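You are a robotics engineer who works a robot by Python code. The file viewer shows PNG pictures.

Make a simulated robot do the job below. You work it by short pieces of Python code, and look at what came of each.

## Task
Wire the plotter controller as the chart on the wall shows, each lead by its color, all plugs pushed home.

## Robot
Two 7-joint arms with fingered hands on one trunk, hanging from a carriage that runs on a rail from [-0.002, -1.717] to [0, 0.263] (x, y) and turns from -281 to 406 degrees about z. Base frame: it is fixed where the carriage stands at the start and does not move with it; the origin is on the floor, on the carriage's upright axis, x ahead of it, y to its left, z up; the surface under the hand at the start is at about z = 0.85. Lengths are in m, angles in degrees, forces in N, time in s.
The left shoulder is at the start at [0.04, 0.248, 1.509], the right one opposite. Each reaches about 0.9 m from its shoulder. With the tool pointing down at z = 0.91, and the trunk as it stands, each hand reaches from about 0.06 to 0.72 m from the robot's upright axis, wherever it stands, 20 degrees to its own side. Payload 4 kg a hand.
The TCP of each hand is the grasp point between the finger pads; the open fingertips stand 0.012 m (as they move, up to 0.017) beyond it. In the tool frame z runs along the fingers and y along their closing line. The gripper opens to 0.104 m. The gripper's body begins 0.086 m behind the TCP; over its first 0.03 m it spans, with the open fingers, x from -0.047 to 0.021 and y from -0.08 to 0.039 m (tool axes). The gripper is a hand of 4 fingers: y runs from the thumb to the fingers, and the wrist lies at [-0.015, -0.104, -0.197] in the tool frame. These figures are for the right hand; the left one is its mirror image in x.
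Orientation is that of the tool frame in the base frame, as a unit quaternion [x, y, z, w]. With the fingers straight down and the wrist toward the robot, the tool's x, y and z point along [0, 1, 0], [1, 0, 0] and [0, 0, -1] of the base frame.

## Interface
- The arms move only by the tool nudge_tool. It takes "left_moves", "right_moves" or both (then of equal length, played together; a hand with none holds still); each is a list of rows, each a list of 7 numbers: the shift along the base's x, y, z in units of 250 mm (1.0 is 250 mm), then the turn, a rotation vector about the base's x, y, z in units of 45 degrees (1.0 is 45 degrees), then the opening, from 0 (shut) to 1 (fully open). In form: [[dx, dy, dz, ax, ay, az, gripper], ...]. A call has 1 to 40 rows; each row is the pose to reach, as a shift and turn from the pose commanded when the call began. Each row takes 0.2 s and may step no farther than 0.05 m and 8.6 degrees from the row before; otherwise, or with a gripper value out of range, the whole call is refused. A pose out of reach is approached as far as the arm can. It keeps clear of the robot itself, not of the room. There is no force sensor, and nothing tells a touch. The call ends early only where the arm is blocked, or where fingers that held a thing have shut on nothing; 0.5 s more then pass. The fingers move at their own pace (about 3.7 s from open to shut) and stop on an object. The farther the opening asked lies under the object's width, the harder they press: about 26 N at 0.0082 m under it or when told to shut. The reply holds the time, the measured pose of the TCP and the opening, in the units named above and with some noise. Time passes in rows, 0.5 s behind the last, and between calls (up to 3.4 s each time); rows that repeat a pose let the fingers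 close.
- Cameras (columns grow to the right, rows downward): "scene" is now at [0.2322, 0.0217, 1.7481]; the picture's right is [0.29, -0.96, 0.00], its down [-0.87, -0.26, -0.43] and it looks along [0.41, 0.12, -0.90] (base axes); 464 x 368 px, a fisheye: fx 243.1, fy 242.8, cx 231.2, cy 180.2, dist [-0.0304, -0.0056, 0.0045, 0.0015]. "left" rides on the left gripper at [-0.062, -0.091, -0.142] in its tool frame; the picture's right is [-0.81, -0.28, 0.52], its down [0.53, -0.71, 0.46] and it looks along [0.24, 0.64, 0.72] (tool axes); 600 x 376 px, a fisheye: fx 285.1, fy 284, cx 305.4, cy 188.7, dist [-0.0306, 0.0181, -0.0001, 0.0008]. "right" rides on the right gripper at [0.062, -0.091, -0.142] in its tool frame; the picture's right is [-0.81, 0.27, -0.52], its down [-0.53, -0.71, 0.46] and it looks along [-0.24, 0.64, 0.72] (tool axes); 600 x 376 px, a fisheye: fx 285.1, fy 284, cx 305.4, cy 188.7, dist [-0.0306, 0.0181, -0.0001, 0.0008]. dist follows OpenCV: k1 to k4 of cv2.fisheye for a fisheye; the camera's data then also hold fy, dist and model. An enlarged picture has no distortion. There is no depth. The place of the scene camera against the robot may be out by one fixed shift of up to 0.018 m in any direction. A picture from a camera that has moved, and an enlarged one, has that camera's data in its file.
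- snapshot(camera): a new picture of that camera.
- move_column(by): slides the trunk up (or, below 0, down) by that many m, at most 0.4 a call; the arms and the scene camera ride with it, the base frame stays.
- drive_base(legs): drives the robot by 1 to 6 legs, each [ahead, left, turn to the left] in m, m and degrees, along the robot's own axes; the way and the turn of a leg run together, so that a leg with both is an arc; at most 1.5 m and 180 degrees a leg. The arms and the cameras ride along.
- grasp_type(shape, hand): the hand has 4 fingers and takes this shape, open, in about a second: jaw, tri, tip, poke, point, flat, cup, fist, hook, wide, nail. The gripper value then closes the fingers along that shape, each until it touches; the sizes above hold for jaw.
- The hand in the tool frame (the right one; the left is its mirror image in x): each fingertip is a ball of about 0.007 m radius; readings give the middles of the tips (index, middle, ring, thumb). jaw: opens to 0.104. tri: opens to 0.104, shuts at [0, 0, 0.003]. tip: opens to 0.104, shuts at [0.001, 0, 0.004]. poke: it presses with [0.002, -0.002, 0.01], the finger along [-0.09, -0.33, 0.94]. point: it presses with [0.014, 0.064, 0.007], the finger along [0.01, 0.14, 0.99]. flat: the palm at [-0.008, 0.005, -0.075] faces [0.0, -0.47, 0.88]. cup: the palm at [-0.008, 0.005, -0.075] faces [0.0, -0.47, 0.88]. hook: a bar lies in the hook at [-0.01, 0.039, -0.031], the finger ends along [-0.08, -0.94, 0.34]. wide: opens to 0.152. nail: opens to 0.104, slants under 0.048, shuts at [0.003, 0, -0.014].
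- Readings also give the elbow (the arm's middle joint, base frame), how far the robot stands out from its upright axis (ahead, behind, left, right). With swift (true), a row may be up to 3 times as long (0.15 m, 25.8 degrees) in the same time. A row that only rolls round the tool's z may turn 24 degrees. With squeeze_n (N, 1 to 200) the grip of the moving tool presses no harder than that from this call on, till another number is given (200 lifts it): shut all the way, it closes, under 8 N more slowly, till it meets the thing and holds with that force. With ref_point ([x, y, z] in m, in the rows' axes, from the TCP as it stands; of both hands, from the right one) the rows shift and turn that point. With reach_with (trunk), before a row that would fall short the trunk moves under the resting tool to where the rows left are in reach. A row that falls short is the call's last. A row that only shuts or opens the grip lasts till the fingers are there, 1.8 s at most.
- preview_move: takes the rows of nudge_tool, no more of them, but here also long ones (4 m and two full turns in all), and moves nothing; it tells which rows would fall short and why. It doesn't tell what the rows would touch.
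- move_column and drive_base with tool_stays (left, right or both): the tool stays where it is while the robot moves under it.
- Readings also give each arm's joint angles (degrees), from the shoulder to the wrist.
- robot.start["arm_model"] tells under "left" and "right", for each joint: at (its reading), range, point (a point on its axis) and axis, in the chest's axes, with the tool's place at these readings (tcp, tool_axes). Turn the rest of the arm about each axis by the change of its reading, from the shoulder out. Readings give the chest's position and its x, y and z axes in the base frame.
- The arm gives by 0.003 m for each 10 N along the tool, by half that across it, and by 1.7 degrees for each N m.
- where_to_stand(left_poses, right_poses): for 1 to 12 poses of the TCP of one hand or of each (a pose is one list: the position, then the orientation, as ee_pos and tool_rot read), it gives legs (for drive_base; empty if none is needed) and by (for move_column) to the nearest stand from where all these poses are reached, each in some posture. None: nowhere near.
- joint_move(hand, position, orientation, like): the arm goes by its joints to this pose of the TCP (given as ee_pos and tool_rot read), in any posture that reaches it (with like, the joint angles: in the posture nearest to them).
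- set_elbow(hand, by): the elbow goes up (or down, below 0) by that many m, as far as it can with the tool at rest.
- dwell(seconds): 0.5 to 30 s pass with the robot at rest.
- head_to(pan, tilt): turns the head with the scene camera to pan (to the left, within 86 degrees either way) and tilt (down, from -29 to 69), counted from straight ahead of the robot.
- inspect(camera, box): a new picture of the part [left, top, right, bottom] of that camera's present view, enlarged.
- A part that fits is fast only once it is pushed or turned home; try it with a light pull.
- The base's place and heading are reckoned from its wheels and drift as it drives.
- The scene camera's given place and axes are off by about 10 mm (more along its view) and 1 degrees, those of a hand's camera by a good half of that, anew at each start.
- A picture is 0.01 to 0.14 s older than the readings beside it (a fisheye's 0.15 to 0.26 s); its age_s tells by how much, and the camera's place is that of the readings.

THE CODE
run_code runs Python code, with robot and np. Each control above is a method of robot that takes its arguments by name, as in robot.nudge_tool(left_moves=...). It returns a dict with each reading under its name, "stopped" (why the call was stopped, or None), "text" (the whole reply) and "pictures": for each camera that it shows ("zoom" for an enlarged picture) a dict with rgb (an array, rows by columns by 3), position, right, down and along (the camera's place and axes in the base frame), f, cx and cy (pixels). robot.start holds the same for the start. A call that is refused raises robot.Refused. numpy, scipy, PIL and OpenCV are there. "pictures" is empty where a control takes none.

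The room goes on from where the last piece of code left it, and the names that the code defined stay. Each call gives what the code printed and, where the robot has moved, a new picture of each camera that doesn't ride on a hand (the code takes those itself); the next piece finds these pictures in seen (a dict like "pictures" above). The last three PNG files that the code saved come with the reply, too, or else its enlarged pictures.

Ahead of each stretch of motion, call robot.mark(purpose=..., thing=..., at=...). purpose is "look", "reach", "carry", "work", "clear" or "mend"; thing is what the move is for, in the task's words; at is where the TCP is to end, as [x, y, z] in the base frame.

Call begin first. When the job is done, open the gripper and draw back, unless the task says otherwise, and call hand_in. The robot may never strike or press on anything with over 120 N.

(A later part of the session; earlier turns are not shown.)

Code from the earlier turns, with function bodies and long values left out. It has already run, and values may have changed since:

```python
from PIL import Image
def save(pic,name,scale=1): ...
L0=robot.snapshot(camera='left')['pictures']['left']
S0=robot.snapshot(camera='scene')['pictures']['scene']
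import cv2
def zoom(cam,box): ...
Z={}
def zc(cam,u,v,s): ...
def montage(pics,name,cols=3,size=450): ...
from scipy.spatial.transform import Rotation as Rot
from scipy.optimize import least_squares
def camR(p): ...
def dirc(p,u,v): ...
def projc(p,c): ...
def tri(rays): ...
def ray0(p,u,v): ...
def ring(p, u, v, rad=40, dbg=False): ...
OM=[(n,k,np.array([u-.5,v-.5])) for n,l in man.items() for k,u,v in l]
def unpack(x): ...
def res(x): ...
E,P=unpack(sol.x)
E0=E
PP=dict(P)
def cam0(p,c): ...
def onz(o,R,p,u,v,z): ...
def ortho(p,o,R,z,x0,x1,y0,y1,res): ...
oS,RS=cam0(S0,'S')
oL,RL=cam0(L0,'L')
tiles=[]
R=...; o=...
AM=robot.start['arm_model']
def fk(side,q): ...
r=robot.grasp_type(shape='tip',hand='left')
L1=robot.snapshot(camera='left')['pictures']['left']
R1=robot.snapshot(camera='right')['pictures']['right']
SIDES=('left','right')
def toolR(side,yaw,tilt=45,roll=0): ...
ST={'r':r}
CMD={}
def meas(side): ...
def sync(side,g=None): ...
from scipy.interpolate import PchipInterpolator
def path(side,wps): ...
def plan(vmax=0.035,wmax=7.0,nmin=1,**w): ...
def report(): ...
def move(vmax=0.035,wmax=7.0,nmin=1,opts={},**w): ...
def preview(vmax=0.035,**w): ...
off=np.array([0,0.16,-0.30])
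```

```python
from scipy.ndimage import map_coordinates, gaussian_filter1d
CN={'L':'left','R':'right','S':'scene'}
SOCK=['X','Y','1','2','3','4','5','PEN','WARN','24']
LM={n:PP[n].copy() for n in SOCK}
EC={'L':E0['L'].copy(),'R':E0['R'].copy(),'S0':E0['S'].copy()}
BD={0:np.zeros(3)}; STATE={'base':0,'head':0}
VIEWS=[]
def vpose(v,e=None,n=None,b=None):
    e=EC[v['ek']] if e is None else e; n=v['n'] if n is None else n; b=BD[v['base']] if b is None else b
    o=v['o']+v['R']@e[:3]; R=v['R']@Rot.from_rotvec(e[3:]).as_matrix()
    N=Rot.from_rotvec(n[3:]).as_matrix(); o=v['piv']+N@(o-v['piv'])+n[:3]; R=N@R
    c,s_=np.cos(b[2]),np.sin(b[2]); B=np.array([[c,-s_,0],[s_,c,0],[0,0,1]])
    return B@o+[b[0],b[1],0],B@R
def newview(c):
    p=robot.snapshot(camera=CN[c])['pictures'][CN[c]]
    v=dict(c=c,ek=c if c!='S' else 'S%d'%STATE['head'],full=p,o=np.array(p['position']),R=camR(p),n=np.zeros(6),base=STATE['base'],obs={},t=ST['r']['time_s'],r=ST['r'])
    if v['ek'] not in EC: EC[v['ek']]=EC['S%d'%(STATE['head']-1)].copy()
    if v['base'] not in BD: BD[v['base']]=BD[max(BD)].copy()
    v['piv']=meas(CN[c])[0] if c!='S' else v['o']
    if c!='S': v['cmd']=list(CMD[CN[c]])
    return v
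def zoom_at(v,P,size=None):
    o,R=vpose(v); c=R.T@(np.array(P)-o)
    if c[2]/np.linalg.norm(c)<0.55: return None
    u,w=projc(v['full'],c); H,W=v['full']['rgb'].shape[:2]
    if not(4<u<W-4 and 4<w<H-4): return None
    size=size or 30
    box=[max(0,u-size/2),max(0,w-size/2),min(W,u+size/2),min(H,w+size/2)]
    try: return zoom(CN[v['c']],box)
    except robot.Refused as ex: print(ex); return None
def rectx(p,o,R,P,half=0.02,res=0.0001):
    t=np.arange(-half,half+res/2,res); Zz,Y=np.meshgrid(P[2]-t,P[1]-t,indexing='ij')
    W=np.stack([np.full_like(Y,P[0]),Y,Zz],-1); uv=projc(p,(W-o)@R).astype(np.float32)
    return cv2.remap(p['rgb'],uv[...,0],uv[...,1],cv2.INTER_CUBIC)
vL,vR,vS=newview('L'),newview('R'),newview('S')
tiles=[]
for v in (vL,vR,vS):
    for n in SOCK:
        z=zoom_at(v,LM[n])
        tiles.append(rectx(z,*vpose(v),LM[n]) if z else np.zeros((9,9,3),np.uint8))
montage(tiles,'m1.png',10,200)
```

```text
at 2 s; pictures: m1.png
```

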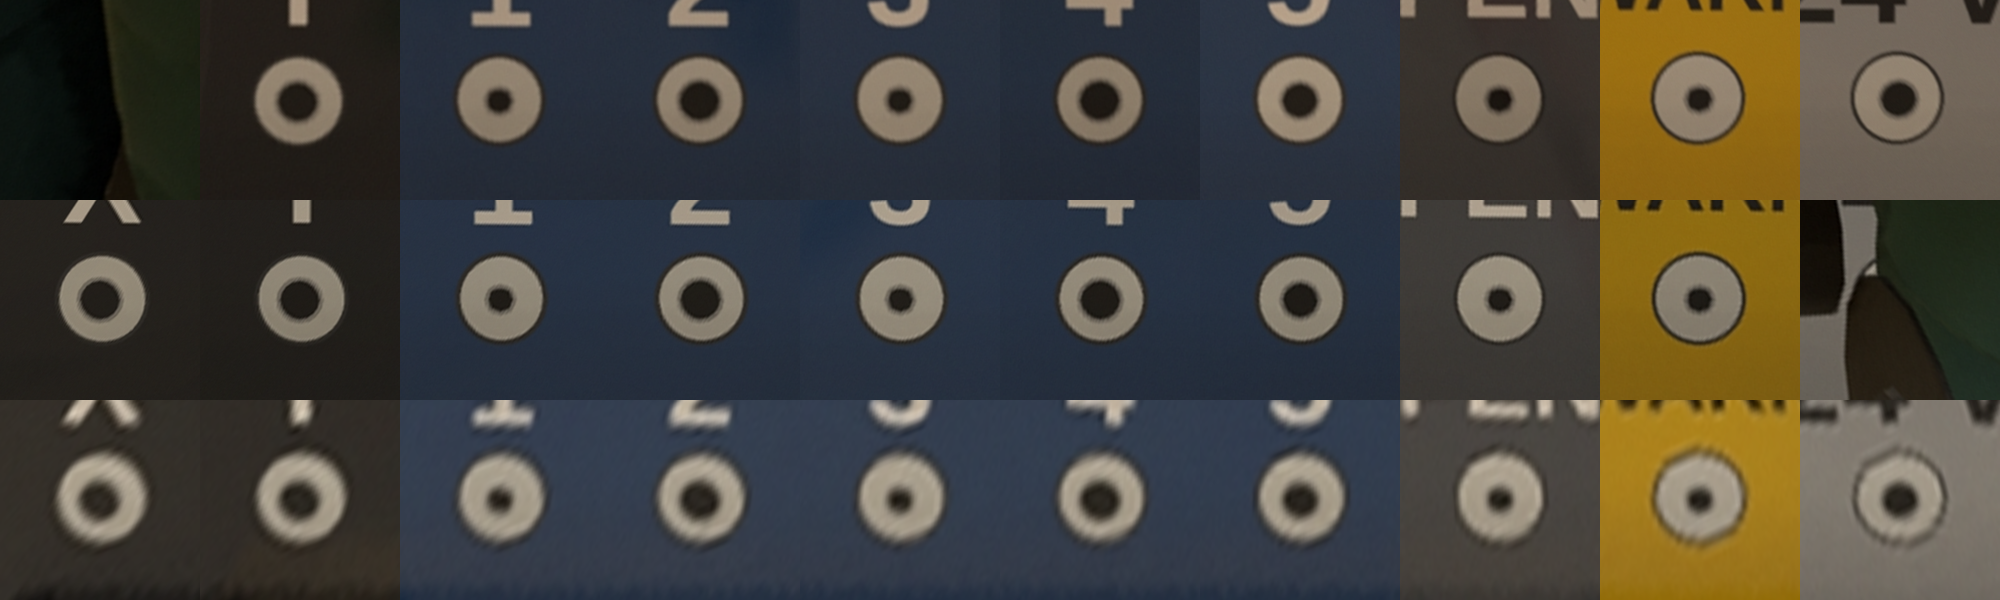

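```python
RR=85.5
yy,xx=np.mgrid[-100:101,-100:101];rr_=np.hypot(xx,yy)+1e-9;wk=np.exp(-(rr_-RR)**2/(2*2.5**2));wk/=wk.sum()
KX=(-xx/rr_*wk).astype(np.float32);KY=(-yy/rr_*wk).astype(np.float32)
def fit_ring(im,maxoff=100):
    g=im.astype(np.float32)[...,:2].mean(2); gs=cv2.GaussianBlur(g,(0,0),2)
    gy,gx=np.gradient(gs); m=np.hypot(gx,gy)+1.0
    sc=cv2.filter2D(gx/m,-1,KX,borderType=cv2.BORDER_CONSTANT)+cv2.filter2D(gy/m,-1,KY,borderType=cv2.BORDER_CONSTANT)
    h=im.shape[0]//2; Y,X=np.mgrid[:im.shape[0],:im.shape[1]]; sc[np.hypot(X-h,Y-h)>maxoff]=-1
    j,i=np.unravel_index(sc.argmax(),sc.shape); c=np.array([i,j],float)
    an=np.linspace(0,2*np.pi,120,endpoint=False); rs=np.arange(RR-12,RR+12,0.5)
    for it in range(2):
        S=map_coordinates(gs,[c[1]+np.outer(np.sin(an),rs),c[0]+np.outer(np.cos(an),rs)],order=1,mode='nearest')
        D=-gaussian_filter1d(S,3,axis=1,order=1); k=D.argmax(1); st=D.max(1)
        ok=(k>1)&(k<len(rs)-2)&(st>max(0.4,0.35*np.percentile(st,85)))
        if ok.sum()<30: return None
        pts=c+np.c_[np.cos(an),np.sin(an)][ok]*rs[k][ok,None]
        so=least_squares(lambda x:np.r_[np.linalg.norm(pts-x[:2],axis=1)-x[2],(x[2]-RR)*1.0],np.r_[c,RR],loss='cauchy',f_scale=1.0)
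        c=so.x[:2]; inl=(np.abs(so.fun[:-1])<3).sum()/120
    return c-h,inl,so.x[2]
def see_sockets(v,half=0.02,maxoff=100,minin=0.6,tiles=None,which=None):
    o,R=vpose(v)
    for n in which or SOCK:
        z=zoom_at(v,LM[n],size=max(30,2.4*half*285/np.linalg.norm(LM[n]-o)))
        im=np.zeros((9,9,3),np.uint8)
        if z:
            im=rectx(z,o,R,LM[n],half); f=fit_ring(im,maxoff)
            if f and f[1]>=minin:
                Q=LM[n]+np.array([0,-f[0][0],-f[0][1]])*1e-4; d=R.T@(Q-o)
                v['obs'][n]=(d/np.linalg.norm(d),f[1])
                h=im.shape[0]//2; cv2.circle(im,(int(round(f[0][0]+h)),int(round(f[0][1]+h))),int(f[2]),(0,255,0),2)
        if tiles is not None: tiles.append(im)
def ba(views=None,verbose=True):
    V=[v for v in (views or VIEWS) if v['obs']]
    eks=sorted({v['ek'] for v in V}); bs=sorted({v['base'] for v in V}); ls=list(LM)
    idx={};x0=[]
    def add(k,a): idx[k]=slice(len(x0),len(x0)+len(a)); x0.extend(a)
    for k in eks: add(('e',k),EC[k])
    for k in bs: add(('b',k),BD[k])
    for k in ls: add(('l',k),LM[k])
    for i,v in enumerate(V): add(('n',i),v['n'])
    x=np.array(x0)
    def rv(i,x):
        v=V[i];n=x[idx['n',i]];o,R=vpose(v,x[idx['e',v['ek']]],n,x[idx['b',v['base']]])
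        Pm=np.array([x[idx['l',k]] for k in v['obs']]);D=np.array([a[0] for a in v['obs'].values()]);q=np.array([a[1] for a in v['obs'].values()])
        c=(Pm-o)@R;dist=np.linalg.norm(c,axis=1);sg=np.hypot(0.00015,0.00004/dist)*np.where(q>0.85,1,2.5)
        e=np.cross(c/dist[:,None],D)/sg[:,None]; m=np.linalg.norm(e,axis=1,keepdims=True)+1e-9
        e=e*np.sqrt(9*np.log1p(m**2/9))/m if ROB[0] else e
        return np.r_[e.ravel(),n[:3]/0.0005,n[3:]/0.0015]
    def rp(x):
        r=[]
        for k in eks:
            e=x[idx['e',k]]
            if k in 'LR': r+=list(e[:3]/0.004)+list(e[3:]/0.007)
            elif k=='S0': r+=list(e[:3]/0.012)+list(e[3:]/0.014)
            else: d=e-x[idx['e','S0']]; r+=list(d[:3]/0.004)+list(d[3:]/0.005)
        for k in bs: r+=list(x[idx['b',k]]/(np.array([.003,.005,.006]) if k else 1e-5))
        zs=np.array([x[idx['l',n]][2] for n in SOCK]); r+=list((zs-zs.mean())/0.0003)
        return np.array(r)
    ROB=[False]
    for it in range(7):
        ROB[0]=it>=2
        H=np.zeros((len(x),len(x)));g=np.zeros(len(x));cost=0;m=0
        blocks=[(lambda x,i=i:rv(i,x),np.r_[tuple([idx['e',v['ek']],idx['b',v['base']],idx['n',i]]+[idx['l',k] for k in v['obs']])]) for i,v in enumerate(V)]
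        blocks.append((rp,np.arange(idx['n',0].start)))
        for f,cols in blocks:
            r0=f(x);J=np.zeros((len(r0),len(cols)))
            for a,j in enumerate(cols):
                y=x.copy();y[j]+=1e-7;J[:,a]=(f(y)-r0)/1e-7
            H[np.ix_(cols,cols)]+=J.T@J;g[cols]+=J.T@r0;cost+=r0@r0;m+=len(r0)
        H+=np.eye(len(x))*1.0
        x=x-np.linalg.solve(H,g)
    sd=np.sqrt(np.diag(np.linalg.inv(H)))
    for k in eks: EC[k]=x[idx['e',k]]
    for k in bs: BD[k]=x[idx['b',k]]
    for k in ls: LM[k]=x[idx['l',k]]
    for i,v in enumerate(V): v['n']=x[idx['n',i]]
    if verbose:
        print('chi2',round(cost),'of',m)
        for k in eks: print(k,np.round(EC[k][:3]*1e3,1),np.round(np.degrees(EC[k][3:]),2),'sd',np.round(sd[idx['e',k]][:3]*1e3,1))
        for k in bs[-3:]: print('base',k,np.round(BD[k]*[1e3,1e3,57.3],2))
        for k in ('X','3','24'): print(k,LM[k],np.round(sd[idx['l',k]]*1e3,1))
        for i,v in list(enumerate(V))[-6:]: print(v['c'],v['t'],len(v['obs']),np.round(v['n'][:3]*1e3,1),np.round(np.degrees(v['n'][3:]),2),'rms',np.round(np.sqrt(np.mean(rv(i,x)[:-6]**2)),2))
def look(cams='LRS',name='sock.png',**kw):
    tiles=[];out={}
    for c in cams:
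        v=newview(c);see_sockets(v,tiles=tiles,**kw);VIEWS.append(v);out[c]=v
    if name: montage(tiles,name,10,130)
    return out
V0=look();ba()
# keep enlarged pictures of all plugs from the start views
for c,v in V0.items():
    v['z']={n:zoom_at(v,PP[n],44) for n in PP if n[-1] in 'AB' }
```

```text
chi2 3 of 133
L [-0.9 -1.6 -0.5] [ 0.25  0.06 -0.21] sd [3.4 3.5 3. ]
R [-2.   0.5  0.1] [-0.15 -0.05 -0.1 ] sd [3.3 3.4 3.2]
S0 [ 9.1  5.6 -0.6] [-0.25 -0.01 -0.04] sd [6.8 9.1 9. ]
base 0 [0. 0. 0.]
X [0.7973 0.633  0.8858] [11.5  9.7  9.3]
3 [0.7934 0.3006 0.8858] [11.   4.4  9.3]
24 [ 0.7883 -0.1209  0.8858] [11.1  7.8  9.3]
L 1.8 9 [ 0. -0.  0.] [-0.01 -0.01  0.  ] rms 0.05
R 1.8 9 [-0.  0. -0.] [-0.01  0.01  0.  ] rms 0.04
S 1.8 10 [-0. -0. -0.] [-0.  0.  0.] rms 0.1
at 2 s; pictures: sock.png
```

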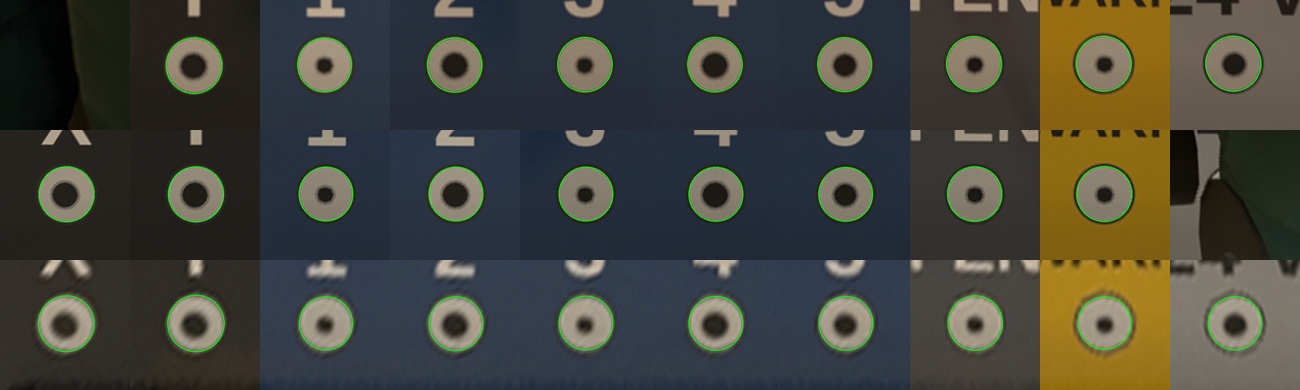

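```python
robot.mark(purpose='reach',thing='black lead',at=[0.667,0.2755,0.852])
off=np.array([0,0.16,-0.30])
wl=[(np.array([0.675,0.43,0.97])-off,toolR('left',-26),0.3)]
wr=[(np.array([0.635,0.275,0.96])-off,toolR('right',-27),0.3)]
preview(left=wl,right=wr)
r=move(left=wl,right=wr)
print(r['text'])
V1=look('LR',half=0.03,maxoff=200);ba()
montage([V1['L']['full'],V1['R']['full']],'m1.png',2,700)
```

```text
every row is in reach
left fingertips at the last pose, as now bent (base frame): [[0.65, 0.218, 1.27], [0.654, 0.284, 1.308], [0.662, 0.286, 1.325], [0.702, 0.323, 1.269]]
right fingertips at the last pose, as now bent (base frame): [[0.663, 0.166, 1.259], [0.609, 0.123, 1.3], [0.613, 0.118, 1.317], [0.609, 0.061, 1.259]]
rows 19
t 6.1 stopped None chest [0.0004, 0.0007, 1.5087] base [0.0049, 0.0023, 0.2]
  left [0.6748 0.272  1.2707] err mm [-0.2  2.   0.7] deg [-0.02  0.03  0.11] w 0.0274 [46.9, 34.3, -20.9, 67.4, 91.5, -83.3, -123.5]
  right [0.636  0.1145 1.2607] err mm [ 1.  -0.5  0.7] deg [ 0.04 -0.17 -0.39] w 0.0296 [57.1, 1.6, -65.8, 81.3, 10.6, -66.7, -7.1]
time_s: 6.1
left_ee_pos: [0.6748, 0.272, 1.2707]
left_tool_rot: [0.901, -0.207, 0.373, 0.086]
left_grip_width: 0.0274
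left_shape: tip
left_fingertips: [[0.0003, 0.0221, 0.0044], [0.0091, -0.0042, -0.0467], [0.0253, -0.0071, -0.0561], [0.0002, -0.0228, 0.0027]]
left_joint angles: [46.9, 34.3, -20.9, 67.4, 91.5, -83.3, -123.5]
left_elbow: [0.2593, 0.4222, 1.3414]
right_ee_pos: [0.636, 0.1145, 1.2607]
right_tool_rot: [0.219, 0.897, -0.09, 0.373]
right_grip_width: 0.0296
right_shape: tip
right_fingertips: [[-0.0003, 0.0195, 0.0028], [-0.0085, -0.0037, -0.0475], [-0.0252, -0.0072, -0.0557], [0.0006, -0.0211, 0.0019]]
right_joint angles: [57.1, 1.6, -65.8, 81.3, 10.6, -66.7, -7.1]
right_elbow: [0.3207, -0.2296, 1.3403]
left joints allow a turn about the tool's z of: [80.0, -140.0]
right joints allow a turn about the tool's z of: [80.0, -80.0]
trunk travel left (down, up): [-0.631, 0.132]
robot x, y, heading: [0.0049, 0.0023, 0.2]
stands out: [0.699, 0.094, 0.499, 0.316]
chest position: [0.0004, 0.0007, 1.5087]
chest axes: [[1.0, 0.0, -0.0002], [0.0, 1.0, 0.0], [0.0002, 0.0, 1.0]]
head pan, tilt: [16.7, 64.6]
chi2 3 of 133
L [-0.9 -1.6 -0.5] [ 0.25  0.06 -0.21] sd [3.4 3.5 3. ]
R [-2.   0.5  0.1] [-0.15 -0.05 -0.1 ] sd [3.3 3.4 3.2]
S0 [ 9.1  5.6 -0.6] [-0.25 -0.01 -0.04] sd [6.8 9.1 9. ]
base 0 [0. 0. 0.]
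X [0.7973 0.633  0.8858] [11.5  9.7  9.3]
3 [0.7934 0.3006 0.8858] [11.   4.4  9.3]
24 [ 0.7883 -0.1209  0.8858] [11.1  7.8  9.3]
L 1.8 9 [ 0. -0.  0.] [-0.01 -0.01  0.  ] rms 0.05
R 1.8 9 [-0.  0. -0.] [-0.01  0.01  0.  ] rms 0.04
S 1.8 10 [-0. -0. -0.] [-0.  0.  0.] rms 0.1
at 6 s; pictures: scene, sock.png, m1.png
```

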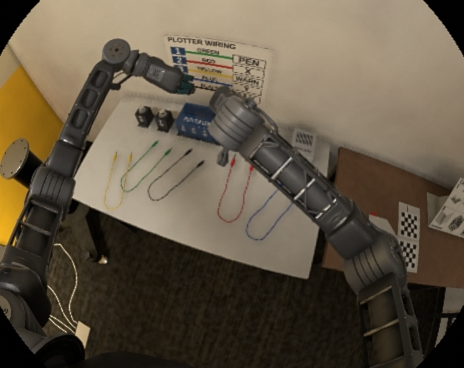

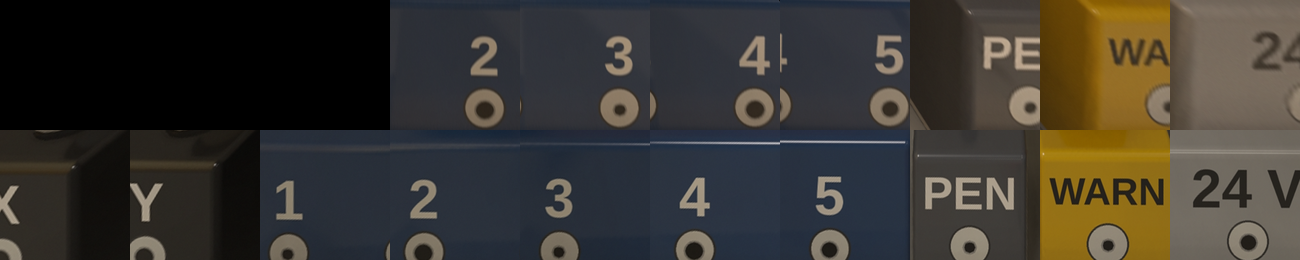

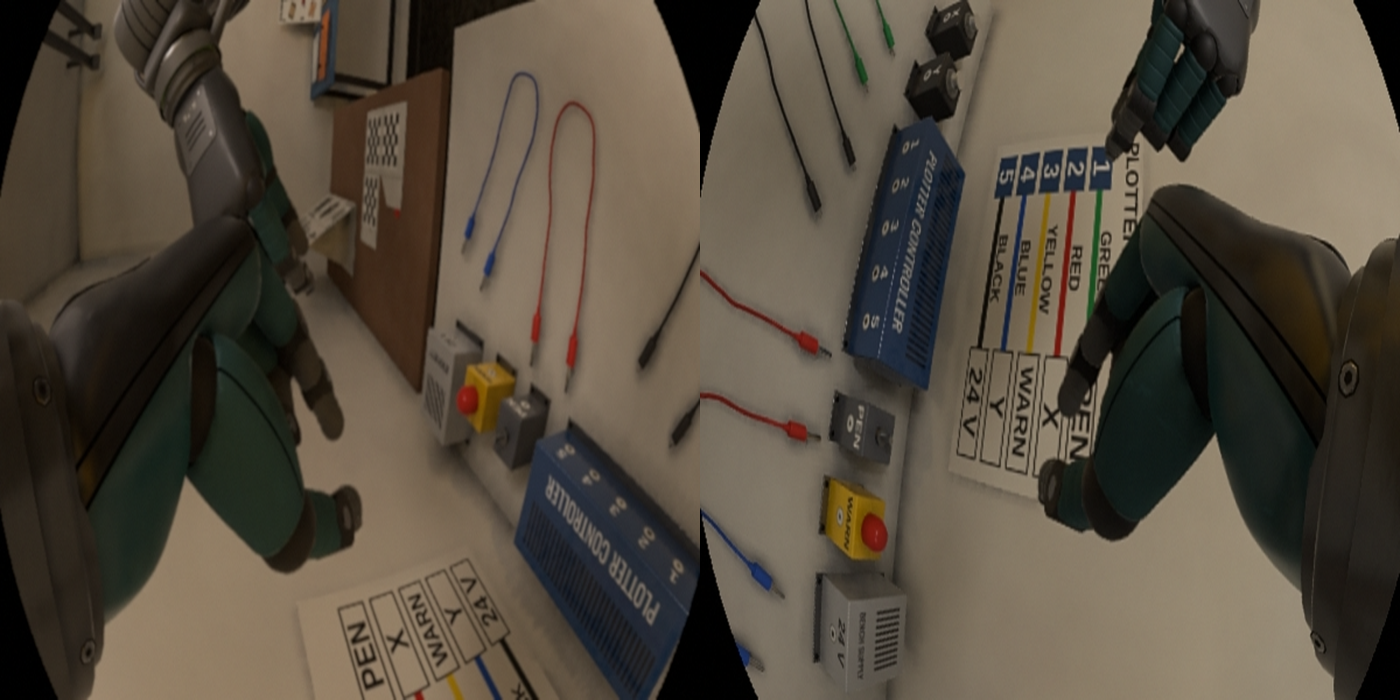

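```python
see_sockets(V1['L'],half=0.045,maxoff=330,which=['2','3','4'])
see_sockets(V1['R'],half=0.045,maxoff=330,which=['4','5','PEN','WARN','24'])
ba(verbose=False)
tiles=[]
for c in 'LR': see_sockets(V1[c],tiles=tiles)
ba();montage(tiles,'sock.png',10,130)
for n in SOCK: print(n,LM[n])
```

```text
chi2 20 of 193
L [ 6.2 -2.   2.9] [ 0.16  0.28 -0.22] sd [1.3 2.1 1.5]
R [-4.4  5.9  3.6] [-0.35  0.13 -0.11] sd [1.  1.8 1.3]
S0 [ 4.8  7.1 11. ] [-0.67  0.26 -0.07] sd [3.7 8.8 5.4]
base 0 [0. 0. 0.]
X [0.783  0.618  0.8864] [4.  3.7 4. ]
3 [0.78   0.2936 0.8864] [3.5 0.8 4. ]
24 [ 0.7763 -0.1201  0.8863] [3.3 3.7 4. ]
L 1.8 9 [-0.  -0.2 -0.2] [-0.04  0.05 -0.03] rms 0.11
R 1.8 9 [-0.3  0.1  0.1] [0.01 0.01 0.11] rms 0.07
S 1.8 10 [-0. -0. -0.] [-0.01  0.01 -0.  ] rms 0.13
L 6.1 6 [-0.  -0.   0.2] [-0.07 -0.   -0.01] rms 0.2
R 6.1 10 [ 0.4  0.1 -0.1] [ 0.06 -0.06 -0.07] rms 0.05
X [0.783  0.618  0.8864]
Y [0.782  0.5064 0.8864]
1 [0.781  0.3949 0.8864]
2 [0.7806 0.3443 0.8863]
3 [0.78   0.2936 0.8864]
4 [0.7795 0.243  0.8864]
5 [0.7791 0.1925 0.8864]
PEN [0.7782 0.0916 0.8863]
WARN [0.7774 0.0008 0.8863]
24 [ 0.7763 -0.1201  0.8863]
at 6 s; pictures: sock.png
```

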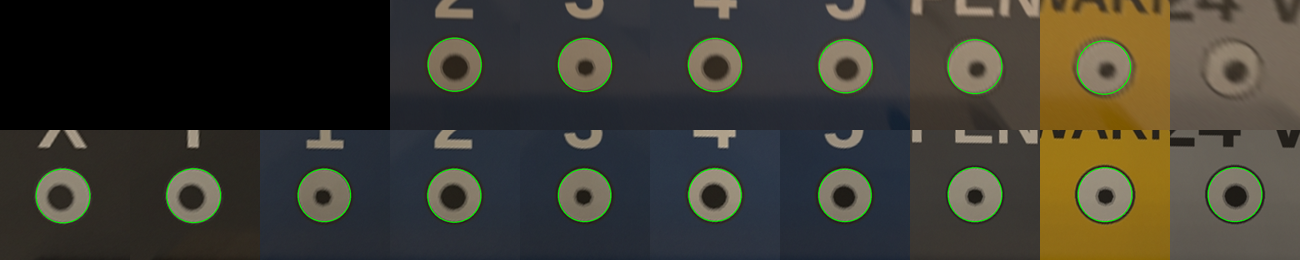

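```python
DIM={'k':dict(r=.006,L=.030,pr=.00275,pL=.0095),'g':dict(r=.006,L=.030,pr=.00175,pL=.014),'y':dict(r=.007,L=.030,pr=.00175,pL=.012),
     'r':dict(r=.0075,L=.030,pr=.003175,pL=.030),'b':dict(r=.0075,L=.030,pr=.003175,pL=.030)}
def axis_of(x): return np.array([np.cos(x[4])*np.cos(x[3]),np.cos(x[4])*np.sin(x[3]),np.sin(x[4])])
def pframe(x):
    a=axis_of(x);b=np.array([-np.sin(x[3]),np.cos(x[3]),0]);return np.array([a,b,np.cross(a,b)])
AN=np.linspace(0,2*np.pi,48,endpoint=False)
def parts(d):
    h=d['L']/2;f=0.0006
    prof={'body':[(-h,d['r']-f),(-h+f,d['r']),(h-f,d['r']),(h,d['r']-f)],
          'pin':[(h,d['pr'])]+[(h+d['pL']-d.get('ch',0.0015),d['pr']),(h+d['pL'],d['pr']*0.55)],
          'sr':[(-h,.0042),(-h-.010,.0027)],'cab':[(-h-.010,.002),(-h-.03,.002)]}
    return {k:np.concatenate([np.c_[np.full(48,s_),r_*np.cos(AN),r_*np.sin(AN)] for s_,r_ in v]) for k,v in prof.items()}
def contour(x,d,z,o,R,step=4):
    F=pframe(x);pt=parts(d);H={};out=[]
    for k,q in pt.items():
        uv=projc(z,(x[:3]+q@F-o)@R);i=cv2.convexHull(uv.astype(np.float32),returnPoints=False)[:,0];H[k]=(i,uv[i])
    for k in ('body','pin','sr'):
        i,uv=H[k];cen=uv.mean(0);e=np.roll(uv,-1,0)-uv;ln=np.linalg.norm(e,axis=1);cum=np.r_[0,np.cumsum(ln)]
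        for s_ in np.arange(0,cum[-1],step):
            j=np.searchsorted(cum,s_,'right')-1;t=(s_-cum[j])/ln[j];p=uv[j]+t*e[j]
            if any(cv2.pointPolygonTest(H[m][1].astype(np.float32),(float(p[0]),float(p[1])),True)>-1.5 for m in H if m!=k): continue
            n=np.array([e[j,1],-e[j,0]])/ln[j]
            if n@(p-cen)<0:n=-n
            out.append((k,i[j],i[(j+1)%len(i)],t,p,n))
    return out
def chan(z,col):
    a=z['rgb'].astype(np.float32);R_,G,B=a[...,0],a[...,1],a[...,2]
    return {'k':-a.mean(2),'g':G-0.95*R_+0.0*B,'r':R_-1.2*G,'b':B-0.85*R_,'y':0.5*(R_+G)-1.3*B}[col]
def fit_plug(x,col,shots,widths=(3,1.5,0.8,0.5),use=('body',),free=(),prior=None,masks=None,d=None):
    x=np.array(x,float);d=dict(d or DIM[col]);poses=[vpose(v) for v,z in shots]
    for w in widths:
        M=[]
        for si,((v,z),(o,R)) in enumerate(zip(shots,poses)):
            ppm=z['f']/((x[:3]-o)@R)[2]/1000;C=[c for c in contour(x,d,z,o,R,max(2,0.6*ppm)) if c[0] in use]
            if masks and masks[si] is not None: C=[c for c in C if masks[si](c)]
            if not C: M.append(None);continue
            p=np.array([c[4] for c in C]);n=np.array([c[5] for c in C]);W=max(2.5,w*ppm);ts=np.arange(-W-3,W+3.01,0.25)
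            co=[p[:,1,None]+n[:,1,None]*ts,p[:,0,None]+n[:,0,None]*ts]
            D=-gaussian_filter1d(map_coordinates(cv2.GaussianBlur(chan(z,col),(0,0),0.8),co,order=1,mode='nearest'),3,axis=1,order=1)*4
            ip=np.array([c[0]=='pin' for c in C])
            if ip.any():
                G=np.sqrt(sum(gaussian_filter1d(map_coordinates(cv2.GaussianBlur(z['rgb'][...,k].astype(np.float32),(0,0),0.8),co,order=1,mode='nearest'),3,axis=1,order=1)**2 for k in range(3))/3)*4
                D[ip]=G[ip]
            Dw=D*np.exp(-ts**2/(2*(1.2*W)**2));Dw[:,np.abs(ts)>W]=0;k=Dw.argmax(1);st=D[np.arange(len(k)),k]
            ok=(st>1.2)&(np.abs(ts[k])<W-0.3)&(p.min(1)>3)&(p.max(1)<z['rgb'].shape[0]-3)
            C=[c for c,a in zip(C,ok) if a]
            M.append((C,(p+n*ts[k][:,None])[ok],n[ok],np.hypot(0.5,0.08*ppm)) if C else None)
        def f(y):
            dd=dict(d);dd.update(zip(free,y[5:]));pt=parts(dd);F=pframe(y);r=[]
            for m,(v,z),(o,R) in zip(M,shots,poses):
                if m is None: continue
                q=np.array([pt[c[0]][c[1]]*(1-c[3])+pt[c[0]][c[2]]*c[3] for c in m[0]])
                e=((projc(z,(y[:3]+q@F-o)@R)-m[1])*m[2]).sum(1)/m[3]
                cc=max(1.0,w*1.5); r.append(np.sign(e)*cc*np.sqrt(np.log1p((e/cc)**2)))
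            if prior: r.append(prior(y))
            return np.concatenate(r)
        so=least_squares(f,np.r_[x,[d[k] for k in free]],x_scale=np.r_[.001,.001,.001,.05,.05,[.001]*len(free)],max_nfev=25)
        x=so.x[:5];d.update(zip(free,so.x[5:]))
    return x,d,M
def overlay(x,col,v,z,d=None,M=None,span=0.045,size=500,extra=(),cen=None):
    o,R=vpose(v);d=d or DIM[col];cen=x[:3]+axis_of(x)*(d['pL']-.01)/2 if cen is None else cen
    c=(cen-o)@R;dist=np.linalg.norm(c)
    fw=(cen-o)/dist;rt=np.cross(fw,[0,0,1]);rt/=np.linalg.norm(rt);dn=np.cross(fw,rt);Rv=np.array([rt,dn,fw]).T
    Kv=np.array([[size/2/span*dist,0,size/2],[0,size/2/span*dist,size/2],[0,0,1]]);K=np.array([[z['f'],0,z['cx']],[0,z['f'],z['cy']],[0,0,1]])
    Hm=Kv@Rv.T@R@np.linalg.inv(K);im=cv2.warpPerspective(z['rgb'],Hm,(size,size),flags=cv2.INTER_CUBIC)
    im=(255*(im/255.)**0.7).astype(np.uint8)
    def w(p): q=Hm@np.r_[p,1];return (int(round(q[0]/q[2]*8)),int(round(q[1]/q[2]*8)))
    if x is not None:
        for c_ in contour(x,d,z,o,R,max(2,z['f']/c[2]*0.0012)): cv2.circle(im,w(c_[4]),9,(255,0,255),-1,cv2.LINE_AA,3)
    for P_ in extra: cv2.circle(im,w(projc(z,(P_-o)@R)),16,(0,255,255),-1,cv2.LINE_AA,3)
    return im
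def fmt(x): return '%s yaw %.1f pitch %.1f'%(np.round(x[:3],4),np.degrees(x[3]),np.degrees(x[4]))
YAW0={'g':-19,'k':-27,'r':1,'b':-25,'y':16}
PL={}
for n in [k for k in PP if k[-1] in 'AB']:
    P_,e=tri([(vpose(V0[k[0]])[0],vpose(V0[k[0]])[1]@dirc(Z[k],*c)) for m,k,c in OM if m==n])
    PL[n]=np.r_[P_,np.radians(YAW0[n[0]]),0];print(n,P_,np.round(e,4))
for c in 'LR': V1[c]['z']={n:zoom_at(V1[c],PL[n][:3],56) for n in PL}
tiles=[]
for v in [V0['L'],V0['R'],V0['S'],V1['L'],V1['R']]:
    for n in PL: tiles.append(overlay(PL[n],n[0],v,v['z'][n],size=200) if v['z'][n] else np.zeros((9,9,3),np.uint8))
montage(tiles,'m1.png',10,200)
```

```text
gA [0.6957 0.5082 0.8524] [0. 0.]
gB [0.6695 0.4299 0.854 ] [0.0007 0.0005 0.0004]
kA [0.6935 0.3418 0.8546] [0.0006 0.0003 0.0007]
kB [0.6568 0.2704 0.8539] [0.0005 0.0002 0.0005]
rA [0.7014 0.1448 0.8537] [0.0002 0.0003 0.0004]
rB [0.7032 0.0639 0.8539] [0.0001 0.0001 0.0001]
bA [ 0.6636 -0.0741  0.8539] [0.0001 0.0002 0.0002]
bB [ 0.6282 -0.1467  0.854 ] [0.0001 0.0001]
yA [0.5817 0.6755 0.8509] [0.0005 0.0005]
yB [0.5977 0.593  0.8529] [0.0002 0.0004 0.0003]
at 6 s; pictures: m1.png
```

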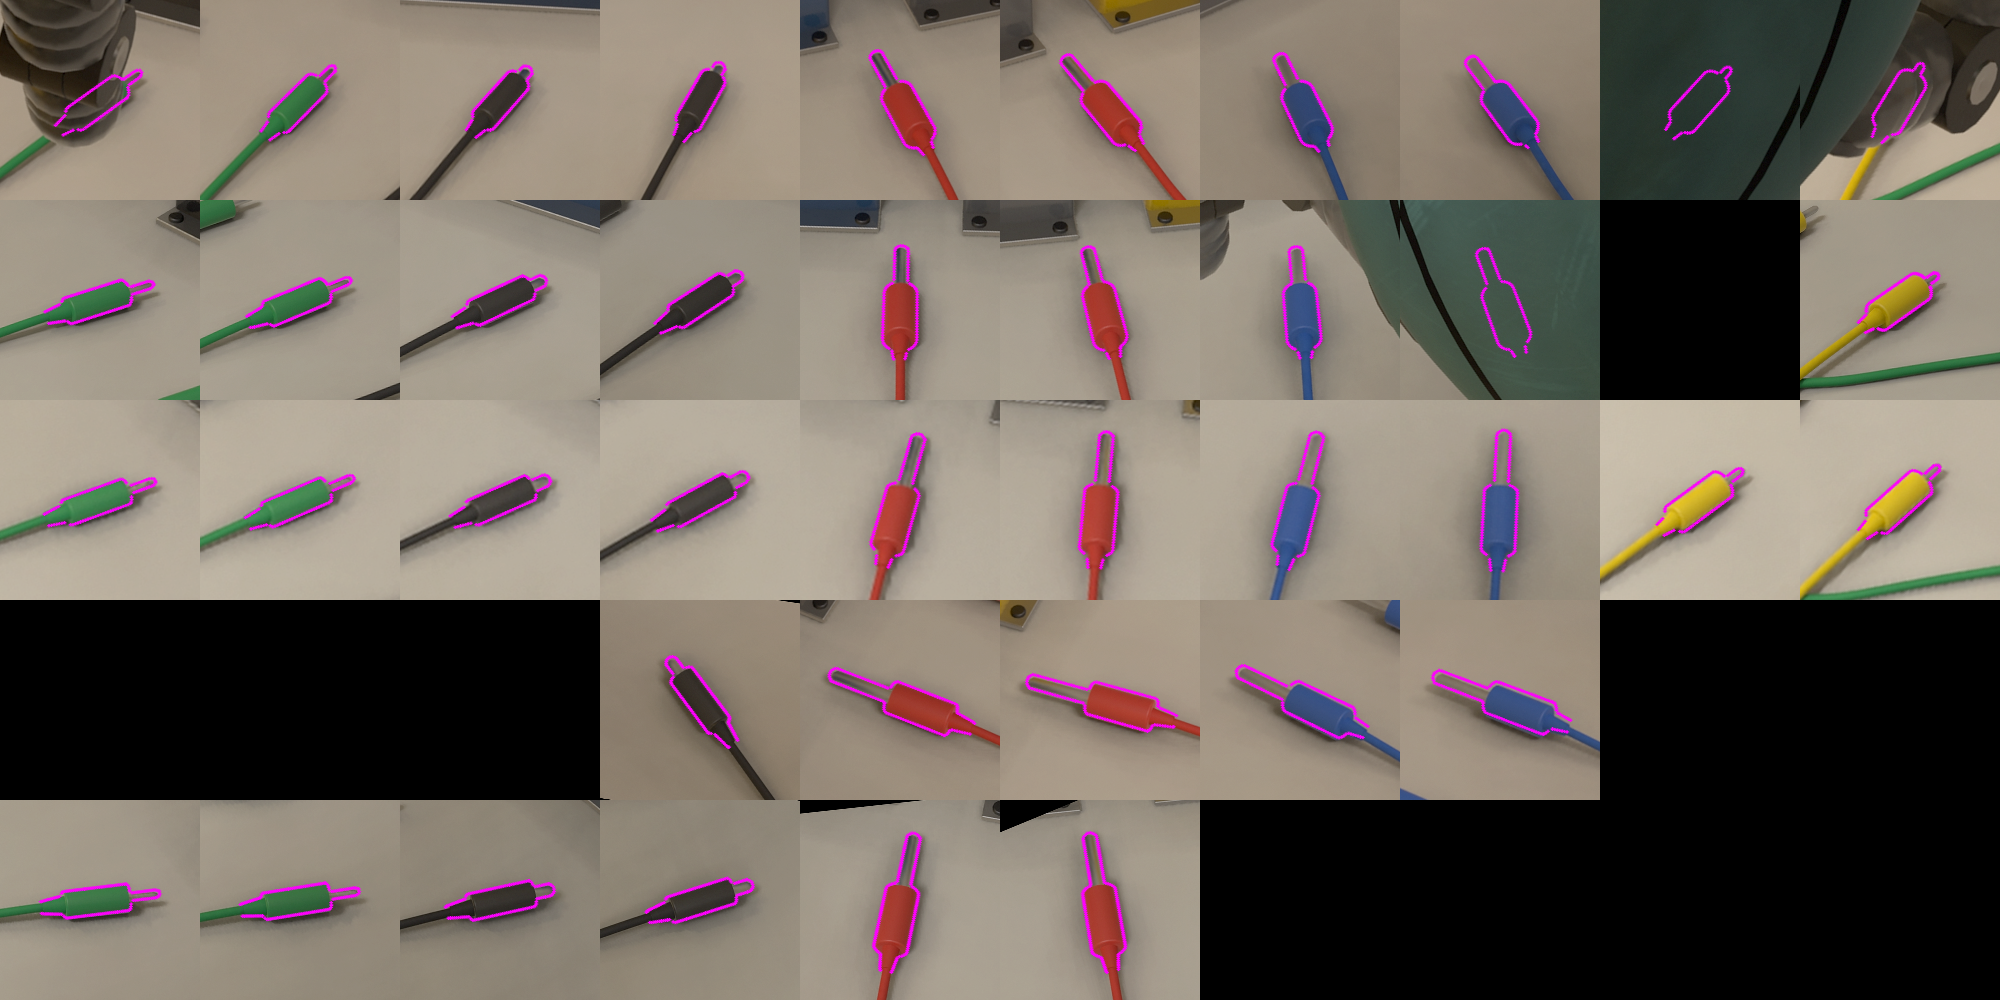

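```python
def obs_plug(v,n,z=None,widths=(3,1.5,0.7)):
    z=z or v['z'].get(n)
    if not z: return None
    o,R=vpose(v);x0=PL[n];u=(x0[:3]-o)/np.linalg.norm(x0[:3]-o)
    try: x,d,M=fit_plug(x0,n[0],[(v,z)],widths=widths,prior=lambda y:np.r_[(y[:3]-x0[:3])@u/1e-4,(y[3]-x0[3])/0.03,(y[4]-x0[4])/0.003])
    except Exception as ex: return None
    if M[0] is None: return None
    nb=len([c for c in contour(x,d,z,o,R,max(2,0.6*z['f']/((x[:3]-o)@R)[2]/1000)) if c[0]=='body'])
    if len(M[0][0])/nb<0.75: return None
    dd=R.T@(x[:3]-o);v['obs'][n]=(dd/np.linalg.norm(dd),0.7);return x
bad={(0,'gA'),(0,'yA'),(0,'yB'),(1,'bB')}
VV=[V0['L'],V0['R'],V0['S'],V1['L'],V1['R']]
for n in PL:
    for i,v in enumerate(VV):
        if (i,n) not in bad: obs_plug(v,n)
    LM[n]=PL[n][:3].copy()
V0['R']['z']['yA']=Z['R_y'];obs_plug(V0['R'],'yA')
print([list(v['obs'])[-9:] for v in VV])
ba()
for n in PL:
    PL[n][:3]=LM[n]
    x,d,M=fit_plug(PL[n],n[0],[(v,v['z'][n]) for v in VV if n in v['obs']],widths=(1.5,0.8),free=('r','L'))
    PL[n]=x;print(n,fmt(x),round(d['r']*2e3,2),round(d['L']*1e3,2))
def column(by,**k):
    c0=np.array(ST['r']['chest position'])
    r=robot.move_column(by=by,**k);ST['r']=r
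    for s_ in SIDES:
        if k.get('tool_stays') not in (s_,'both'): CMD[s_][0]=CMD[s_][0]+[0,0,by]
    report();return r
r=column(-0.30)
```

```text
[['WARN', '24', 'gB', 'kA', 'kB', 'rA', 'rB', 'bA', 'bB'], ['WARN', 'gA', 'gB', 'kA', 'kB', 'rA', 'rB', 'bA', 'yA'], ['gA', 'gB', 'kB', 'rA', 'rB', 'bA', 'bB', 'yA', 'yB'], ['4', '5', 'PEN', 'WARN', 'kB', 'rA', 'rB', 'bA', 'bB'], ['1', '2', '3', 'gA', 'gB', 'kA', 'kB', 'rA', 'rB']]
chi2 53 of 298
L [ 7.7 -0.9  3.1] [ 0.23  0.14 -0.42] sd [1.1 2.  1.5]
R [-4.1  5.9  3.5] [-0.27  0.11 -0.18] sd [0.9 1.7 1.2]
S0 [ 2.8 12.5 13. ] [-0.37  0.36 -0.23] sd [2.6 4.6 5.2]
base 0 [0. 0. 0.]
X [0.7805 0.6165 0.888 ] [3.8 3.6 3.9]
3 [0.7782 0.2934 0.8881] [3.5 0.8 3.9]
24 [ 0.7755 -0.119   0.8879] [3.3 3.7 3.9]
L 1.8 16 [ 0.1 -0.4 -0.4] [-0.03  0.04 -0.13] rms 0.34
R 1.8 17 [-0.4  0.1 -0. ] [-0.01  0.01  0.1 ] rms 0.21
S 1.8 19 [-0. -0. -0.] [-0.01  0.    0.  ] rms 0.19
L 6.1 11 [0.  0.1 0.5] [-0.13  0.05  0.06] rms 0.47
R 6.1 16 [0.3 0.2 0. ] [ 0.07 -0.04 -0.06] rms 0.45
gA [0.6934 0.5061 0.8546] yaw -21.3 pitch 0.7 12.46 28.25
gB [0.6684 0.4295 0.8545] yaw -20.1 pitch -0.1 12.41 28.43
kA [0.6935 0.3415 0.8546] yaw -28.2 pitch 1.1 12.02 28.54
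kB [0.6564 0.2701 0.8544] yaw -27.5 pitch 0.4 12.04 28.63
rA [0.7001 0.1449 0.8552] yaw 1.9 pitch 0.4 14.82 28.57
rB [0.7027 0.0645 0.855 ] yaw 1.9 pitch 0.6 14.82 28.56
bA [ 0.6632 -0.0735  0.8549] yaw -25.6 pitch 0.3 14.9 28.46
bB [ 0.6281 -0.146   0.8548] yaw -25.5 pitch 0.2 14.91 28.49
yA [0.5783 0.6701 0.8553] yaw 14.9 pitch -0.1 12.3 28.49
yB [  49.6205   76.9255 -115.7949] yaw 22.7 pitch -12.4 1651.35 4129.36
t 10.2 stopped None chest [0.0001, -0.0009, 1.2082] base [0.0049, 0.0023, 0.2]
  left [0.6741 0.2717 0.9729] err mm [-0.9  1.7  2.9] deg [-0.26 -0.07  0.01] w 0.0288 [47.1, 34.4, -20.9, 67.5, 91.6, -83.4, -123.4]
  right [0.6358 0.1132 0.9616] err mm [ 0.8 -1.8  1.6] deg [ 0.04 -0.17 -0.39] w 0.032 [57.8, 1.9, -66.4, 81.5, 11.2, -66.7, -6.4]
at 10 s; pictures: scene
```

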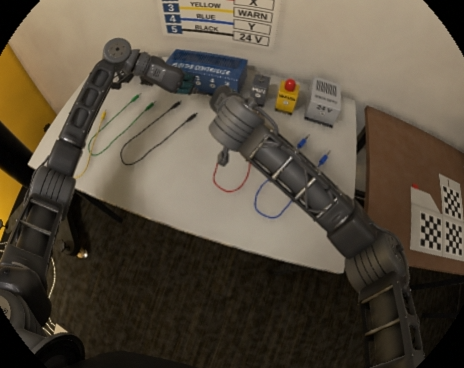

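```python
for c in DIM: DIM[c]['L']=0.0285
DIM['y']['r']=DIM['g']['r']=0.0062;DIM['r']['r']=DIM['b']['r']=0.00742
PL['yB']=np.r_[0.596,0.591,0.8546,np.radians(16),0];LM['yB']=PL['yB'][:3].copy()
print(obs_plug(V0['R'],'yB',Z['R_y']),obs_plug(V0['L'],'yB',Z['L_y']))
V0['R']['z']['yB']=Z['R_y'];V0['L']['z']['yB']=Z['L_y']
V2=look('LRS',half=0.025,maxoff=150);ba()
LYING=list(PL)
def show_plugs(V,names=None,name='m1.png',size=200):
    names=names or LYING;tiles=[]
    for c,v in V.items():
        o,R=vpose(v);v.setdefault('z',{})
        for n in names:
            if n in LM: PL[n][:3]=LM[n]
            v['z'][n]=zoom_at(v,PL[n][:3],max(44,0.08*285/np.linalg.norm(PL[n][:3]-o)))
            tiles.append(overlay(PL[n],n[0],v,v['z'][n],size=size) if v['z'][n] else np.zeros((9,9,3),np.uint8))
    montage(tiles,name,len(names),size)
show_plugs(V2)
```

```text
[ 0.5959  0.5912  0.8547  0.2826 -0.0003] [ 0.5957  0.5908  0.8542  0.2867 -0.0006]
chi2 74 of 376
L [ 7.8 -1.2  3.6] [ 0.21  0.19 -0.51] sd [0.9 0.7 0.9]
R [-3.8  5.1  3.1] [-0.28  0.08 -0.26] sd [0.8 0.7 0.8]
S0 [-0.3 12.7 13.3] [-0.33  0.52 -0.33] sd [1.5 2.4 1.5]
base 0 [0. 0. 0.]
X [0.7776 0.6142 0.8898] [1.2 1.  1. ]
3 [0.776  0.2929 0.8898] [0.7 0.7 1. ]
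24 [ 0.774  -0.118   0.8898] [1.  0.9 1. ]
S 1.8 19 [ 0.3  0.  -0.5] [-0.01  0.06 -0.02] rms 0.29
L 6.1 11 [-0.3 -0.3  0.8] [-0.23  0.07  0.06] rms 0.4
R 6.1 16 [0.2 0.2 0. ] [ 0.09 -0.01 -0.02] rms 0.46
L 10.2 4 [ 0.5  0.4 -0.4] [ 0.09 -0.    0.05] rms 0.09
R 10.2 8 [ 0.1  0.3 -0.1] [-0.03  0.   -0.04] rms 0.07
S 10.2 6 [-0.3 -0.   0.5] [-0.   -0.06  0.02] rms 0.2
at 10 s; pictures: sock.png, m1.png
```

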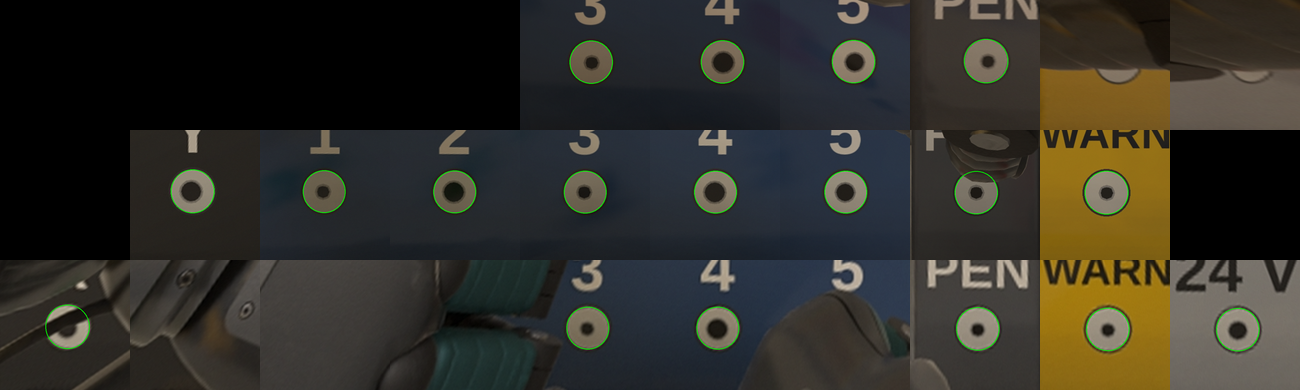

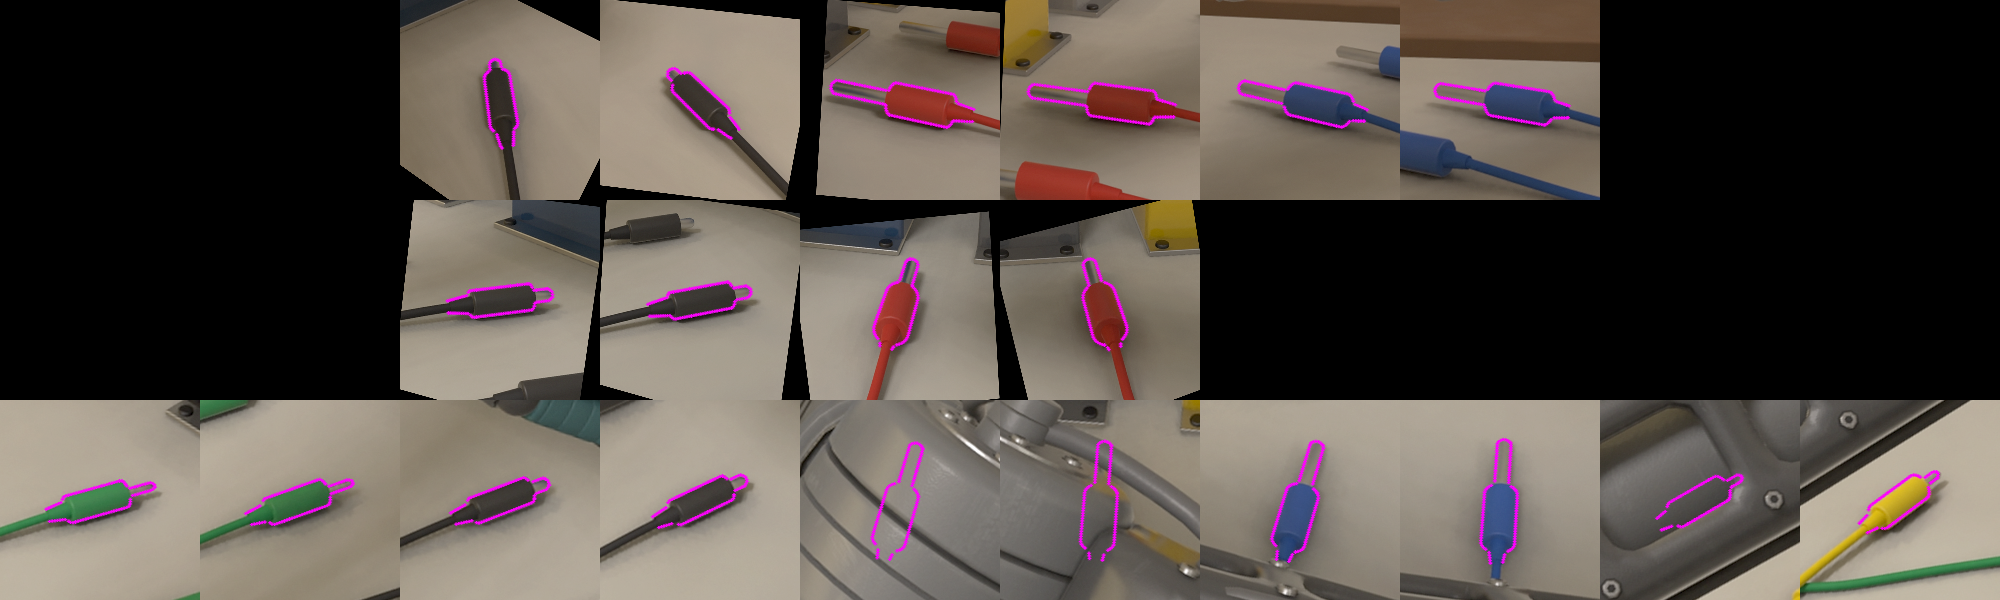

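```python
for c,v in V2.items():
    for n in PL:
        if not(c=='S' and n in('rA','rB','yA')): obs_plug(v,n,widths=(1.5,0.7))
ba()
for n in PL:
    PL[n][:3]=LM[n]
    x,d,M=fit_plug(PL[n],n[0],[(v,v['z'][n]) for v in VIEWS if n in v['obs']],widths=(1.0,0.6),free=('r','L'))
    PL[n]=x;print(n,fmt(x),round(d['r']*2e3,2),round(d['L']*1e3,2))
def chestT():
    r=ST['r'];A=np.array(r['chest axes']);return np.array(r['chest position']),np.arctan2(A[0,1],A[0,0])
def drive(legs,**k):
    c0,h0=chestT()
    r=robot.drive_base(legs=legs,**k);ST['r']=r;STATE['base']+=1
    c1,h1=chestT();D=Rot.from_euler('z',h1-h0)
    for s_ in SIDES:
        if k.get('tool_stays') not in (s_,'both'):
            p=c1+D.apply(CMD[s_][0]-c0);p[2]=CMD[s_][0][2];CMD[s_][0]=p;CMD[s_][1]=D*CMD[s_][1]
    report();return r
r=drive([[0,0.16,0]])
V3=look('LRS',half=0.025,maxoff=150);ba();show_plugs(V3)
```

```text
chi2 106 of 427
L [ 7.4 -1.4  3. ] [ 0.17  0.2  -0.52] sd [0.8 0.7 0.8]
R [-3.6  5.2  2.7] [-0.29  0.1  -0.28] sd [0.8 0.6 0.8]
S0 [ 0.1 12.  11.9] [-0.38  0.51 -0.33] sd [1.3 1.6 1.3]
base 0 [0. 0. 0.]
X [0.7779 0.6146 0.8898] [1.1 1.  1. ]
3 [0.7764 0.293  0.8898] [0.7 0.7 0.9]
24 [ 0.7745 -0.1186  0.8898] [0.9 0.8 1. ]
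S 1.8 19 [ 0.3  0.1 -0.6] [-0.01  0.04 -0.02] rms 0.33
L 6.1 11 [-0.2 -0.4  0.6] [-0.26  0.02  0.03] rms 0.59
R 6.1 16 [0.1 0.2 0.2] [ 0.09 -0.03 -0.01] rms 0.61
L 10.2 10 [ 0.4  0.5 -0.2] [0.12 0.05 0.1 ] rms 0.33
R 10.2 12 [ 0.1  0.3 -0.3] [-0.04  0.01 -0.06] rms 0.44
S 10.2 13 [-0.3 -0.1  0.5] [ 0.   -0.04  0.02] rms 0.36
gA [0.6914 0.5047 0.8565] yaw -20.9 pitch 0.4 12.42 28.16
gB [0.6667 0.4285 0.8563] yaw -20.4 pitch 0.4 12.35 28.3
kA [0.6919 0.3408 0.8564] yaw -27.5 pitch 0.3 12.08 28.5
kB [0.655  0.2696 0.8563] yaw -27.4 pitch 0.2 12.0 28.59
rA [0.6987 0.1448 0.8572] yaw 1.9 pitch 0.2 14.81 28.51
rB [0.7013 0.0645 0.8572] yaw 2.0 pitch 0.4 14.77 28.55
bA [ 0.6622 -0.0731  0.8571] yaw -25.6 pitch 0.1 14.82 28.46
bB [ 0.6273 -0.1455  0.8571] yaw -25.6 pitch 0.1 14.79 28.51
yA [0.5763 0.6677 0.8574] yaw 14.6 pitch 0.0 12.12 28.23
yB [0.5938 0.5887 0.8566] yaw 16.7 pitch -0.8 12.28 28.56
t 12.0 stopped None chest [-0.0004, 0.1609, 1.2079] base [0.0001, 0.1607, -0.1]
  left [0.6754 0.432  0.9701] err mm [ 1.  -0.   0.1] deg [-0.26 -0.07 -0.01] w 0.0288 [47.0, 34.3, -21.0, 67.3, 91.6, -83.3, -123.5]
  right [0.6368 0.2764 0.9604] err mm [ 2.3 -0.6  0.4] deg [ 0.14 -0.19 -0.37] w 0.032 [57.7, 1.9, -66.5, 81.4, 11.1, -66.5, -6.4]
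chi2 116 of 502
L [ 7.4 -1.8  3.2] [ 0.16  0.2  -0.52] sd [0.8 0.6 0.8]
R [-3.6  4.9  3.2] [-0.29  0.08 -0.28] sd [0.8 0.6 0.7]
S0 [ 0.6 11.7 13.1] [-0.42  0.48 -0.33] sd [1.1 1.6 1.2]
base 0 [-0.  0.  0.]
base 1 [ 0.67 -1.49  0.01]
X [0.7778 0.6144 0.8901] [1.  0.9 0.9]
3 [0.7762 0.2931 0.8901] [0.6 0.6 0.9]
24 [ 0.7742 -0.1179  0.89  ] [0.9 0.8 0.9]
L 10.2 10 [ 0.6  0.7 -0. ] [0.12 0.04 0.09] rms 0.34
R 10.2 12 [0.  0.3 0. ] [-0.02 -0.01 -0.05] rms 0.45
S 10.2 13 [-0.5 -0.1  0.8] [ 0.03 -0.08  0.03] rms 0.39
L 12.0 4 [-0.3 -0.3 -0.2] [-0.01  0.02  0.01] rms 0.13
R 12.0 7 [ 0.1  0.3 -0.2] [-0.07  0.01 -0.01] rms 0.08
S 12.0 7 [ 0.2  0.  -0.4] [-0.06  0.07 -0.01] rms 0.22
at 12 s; pictures: scene, sock.png, m1.png
```

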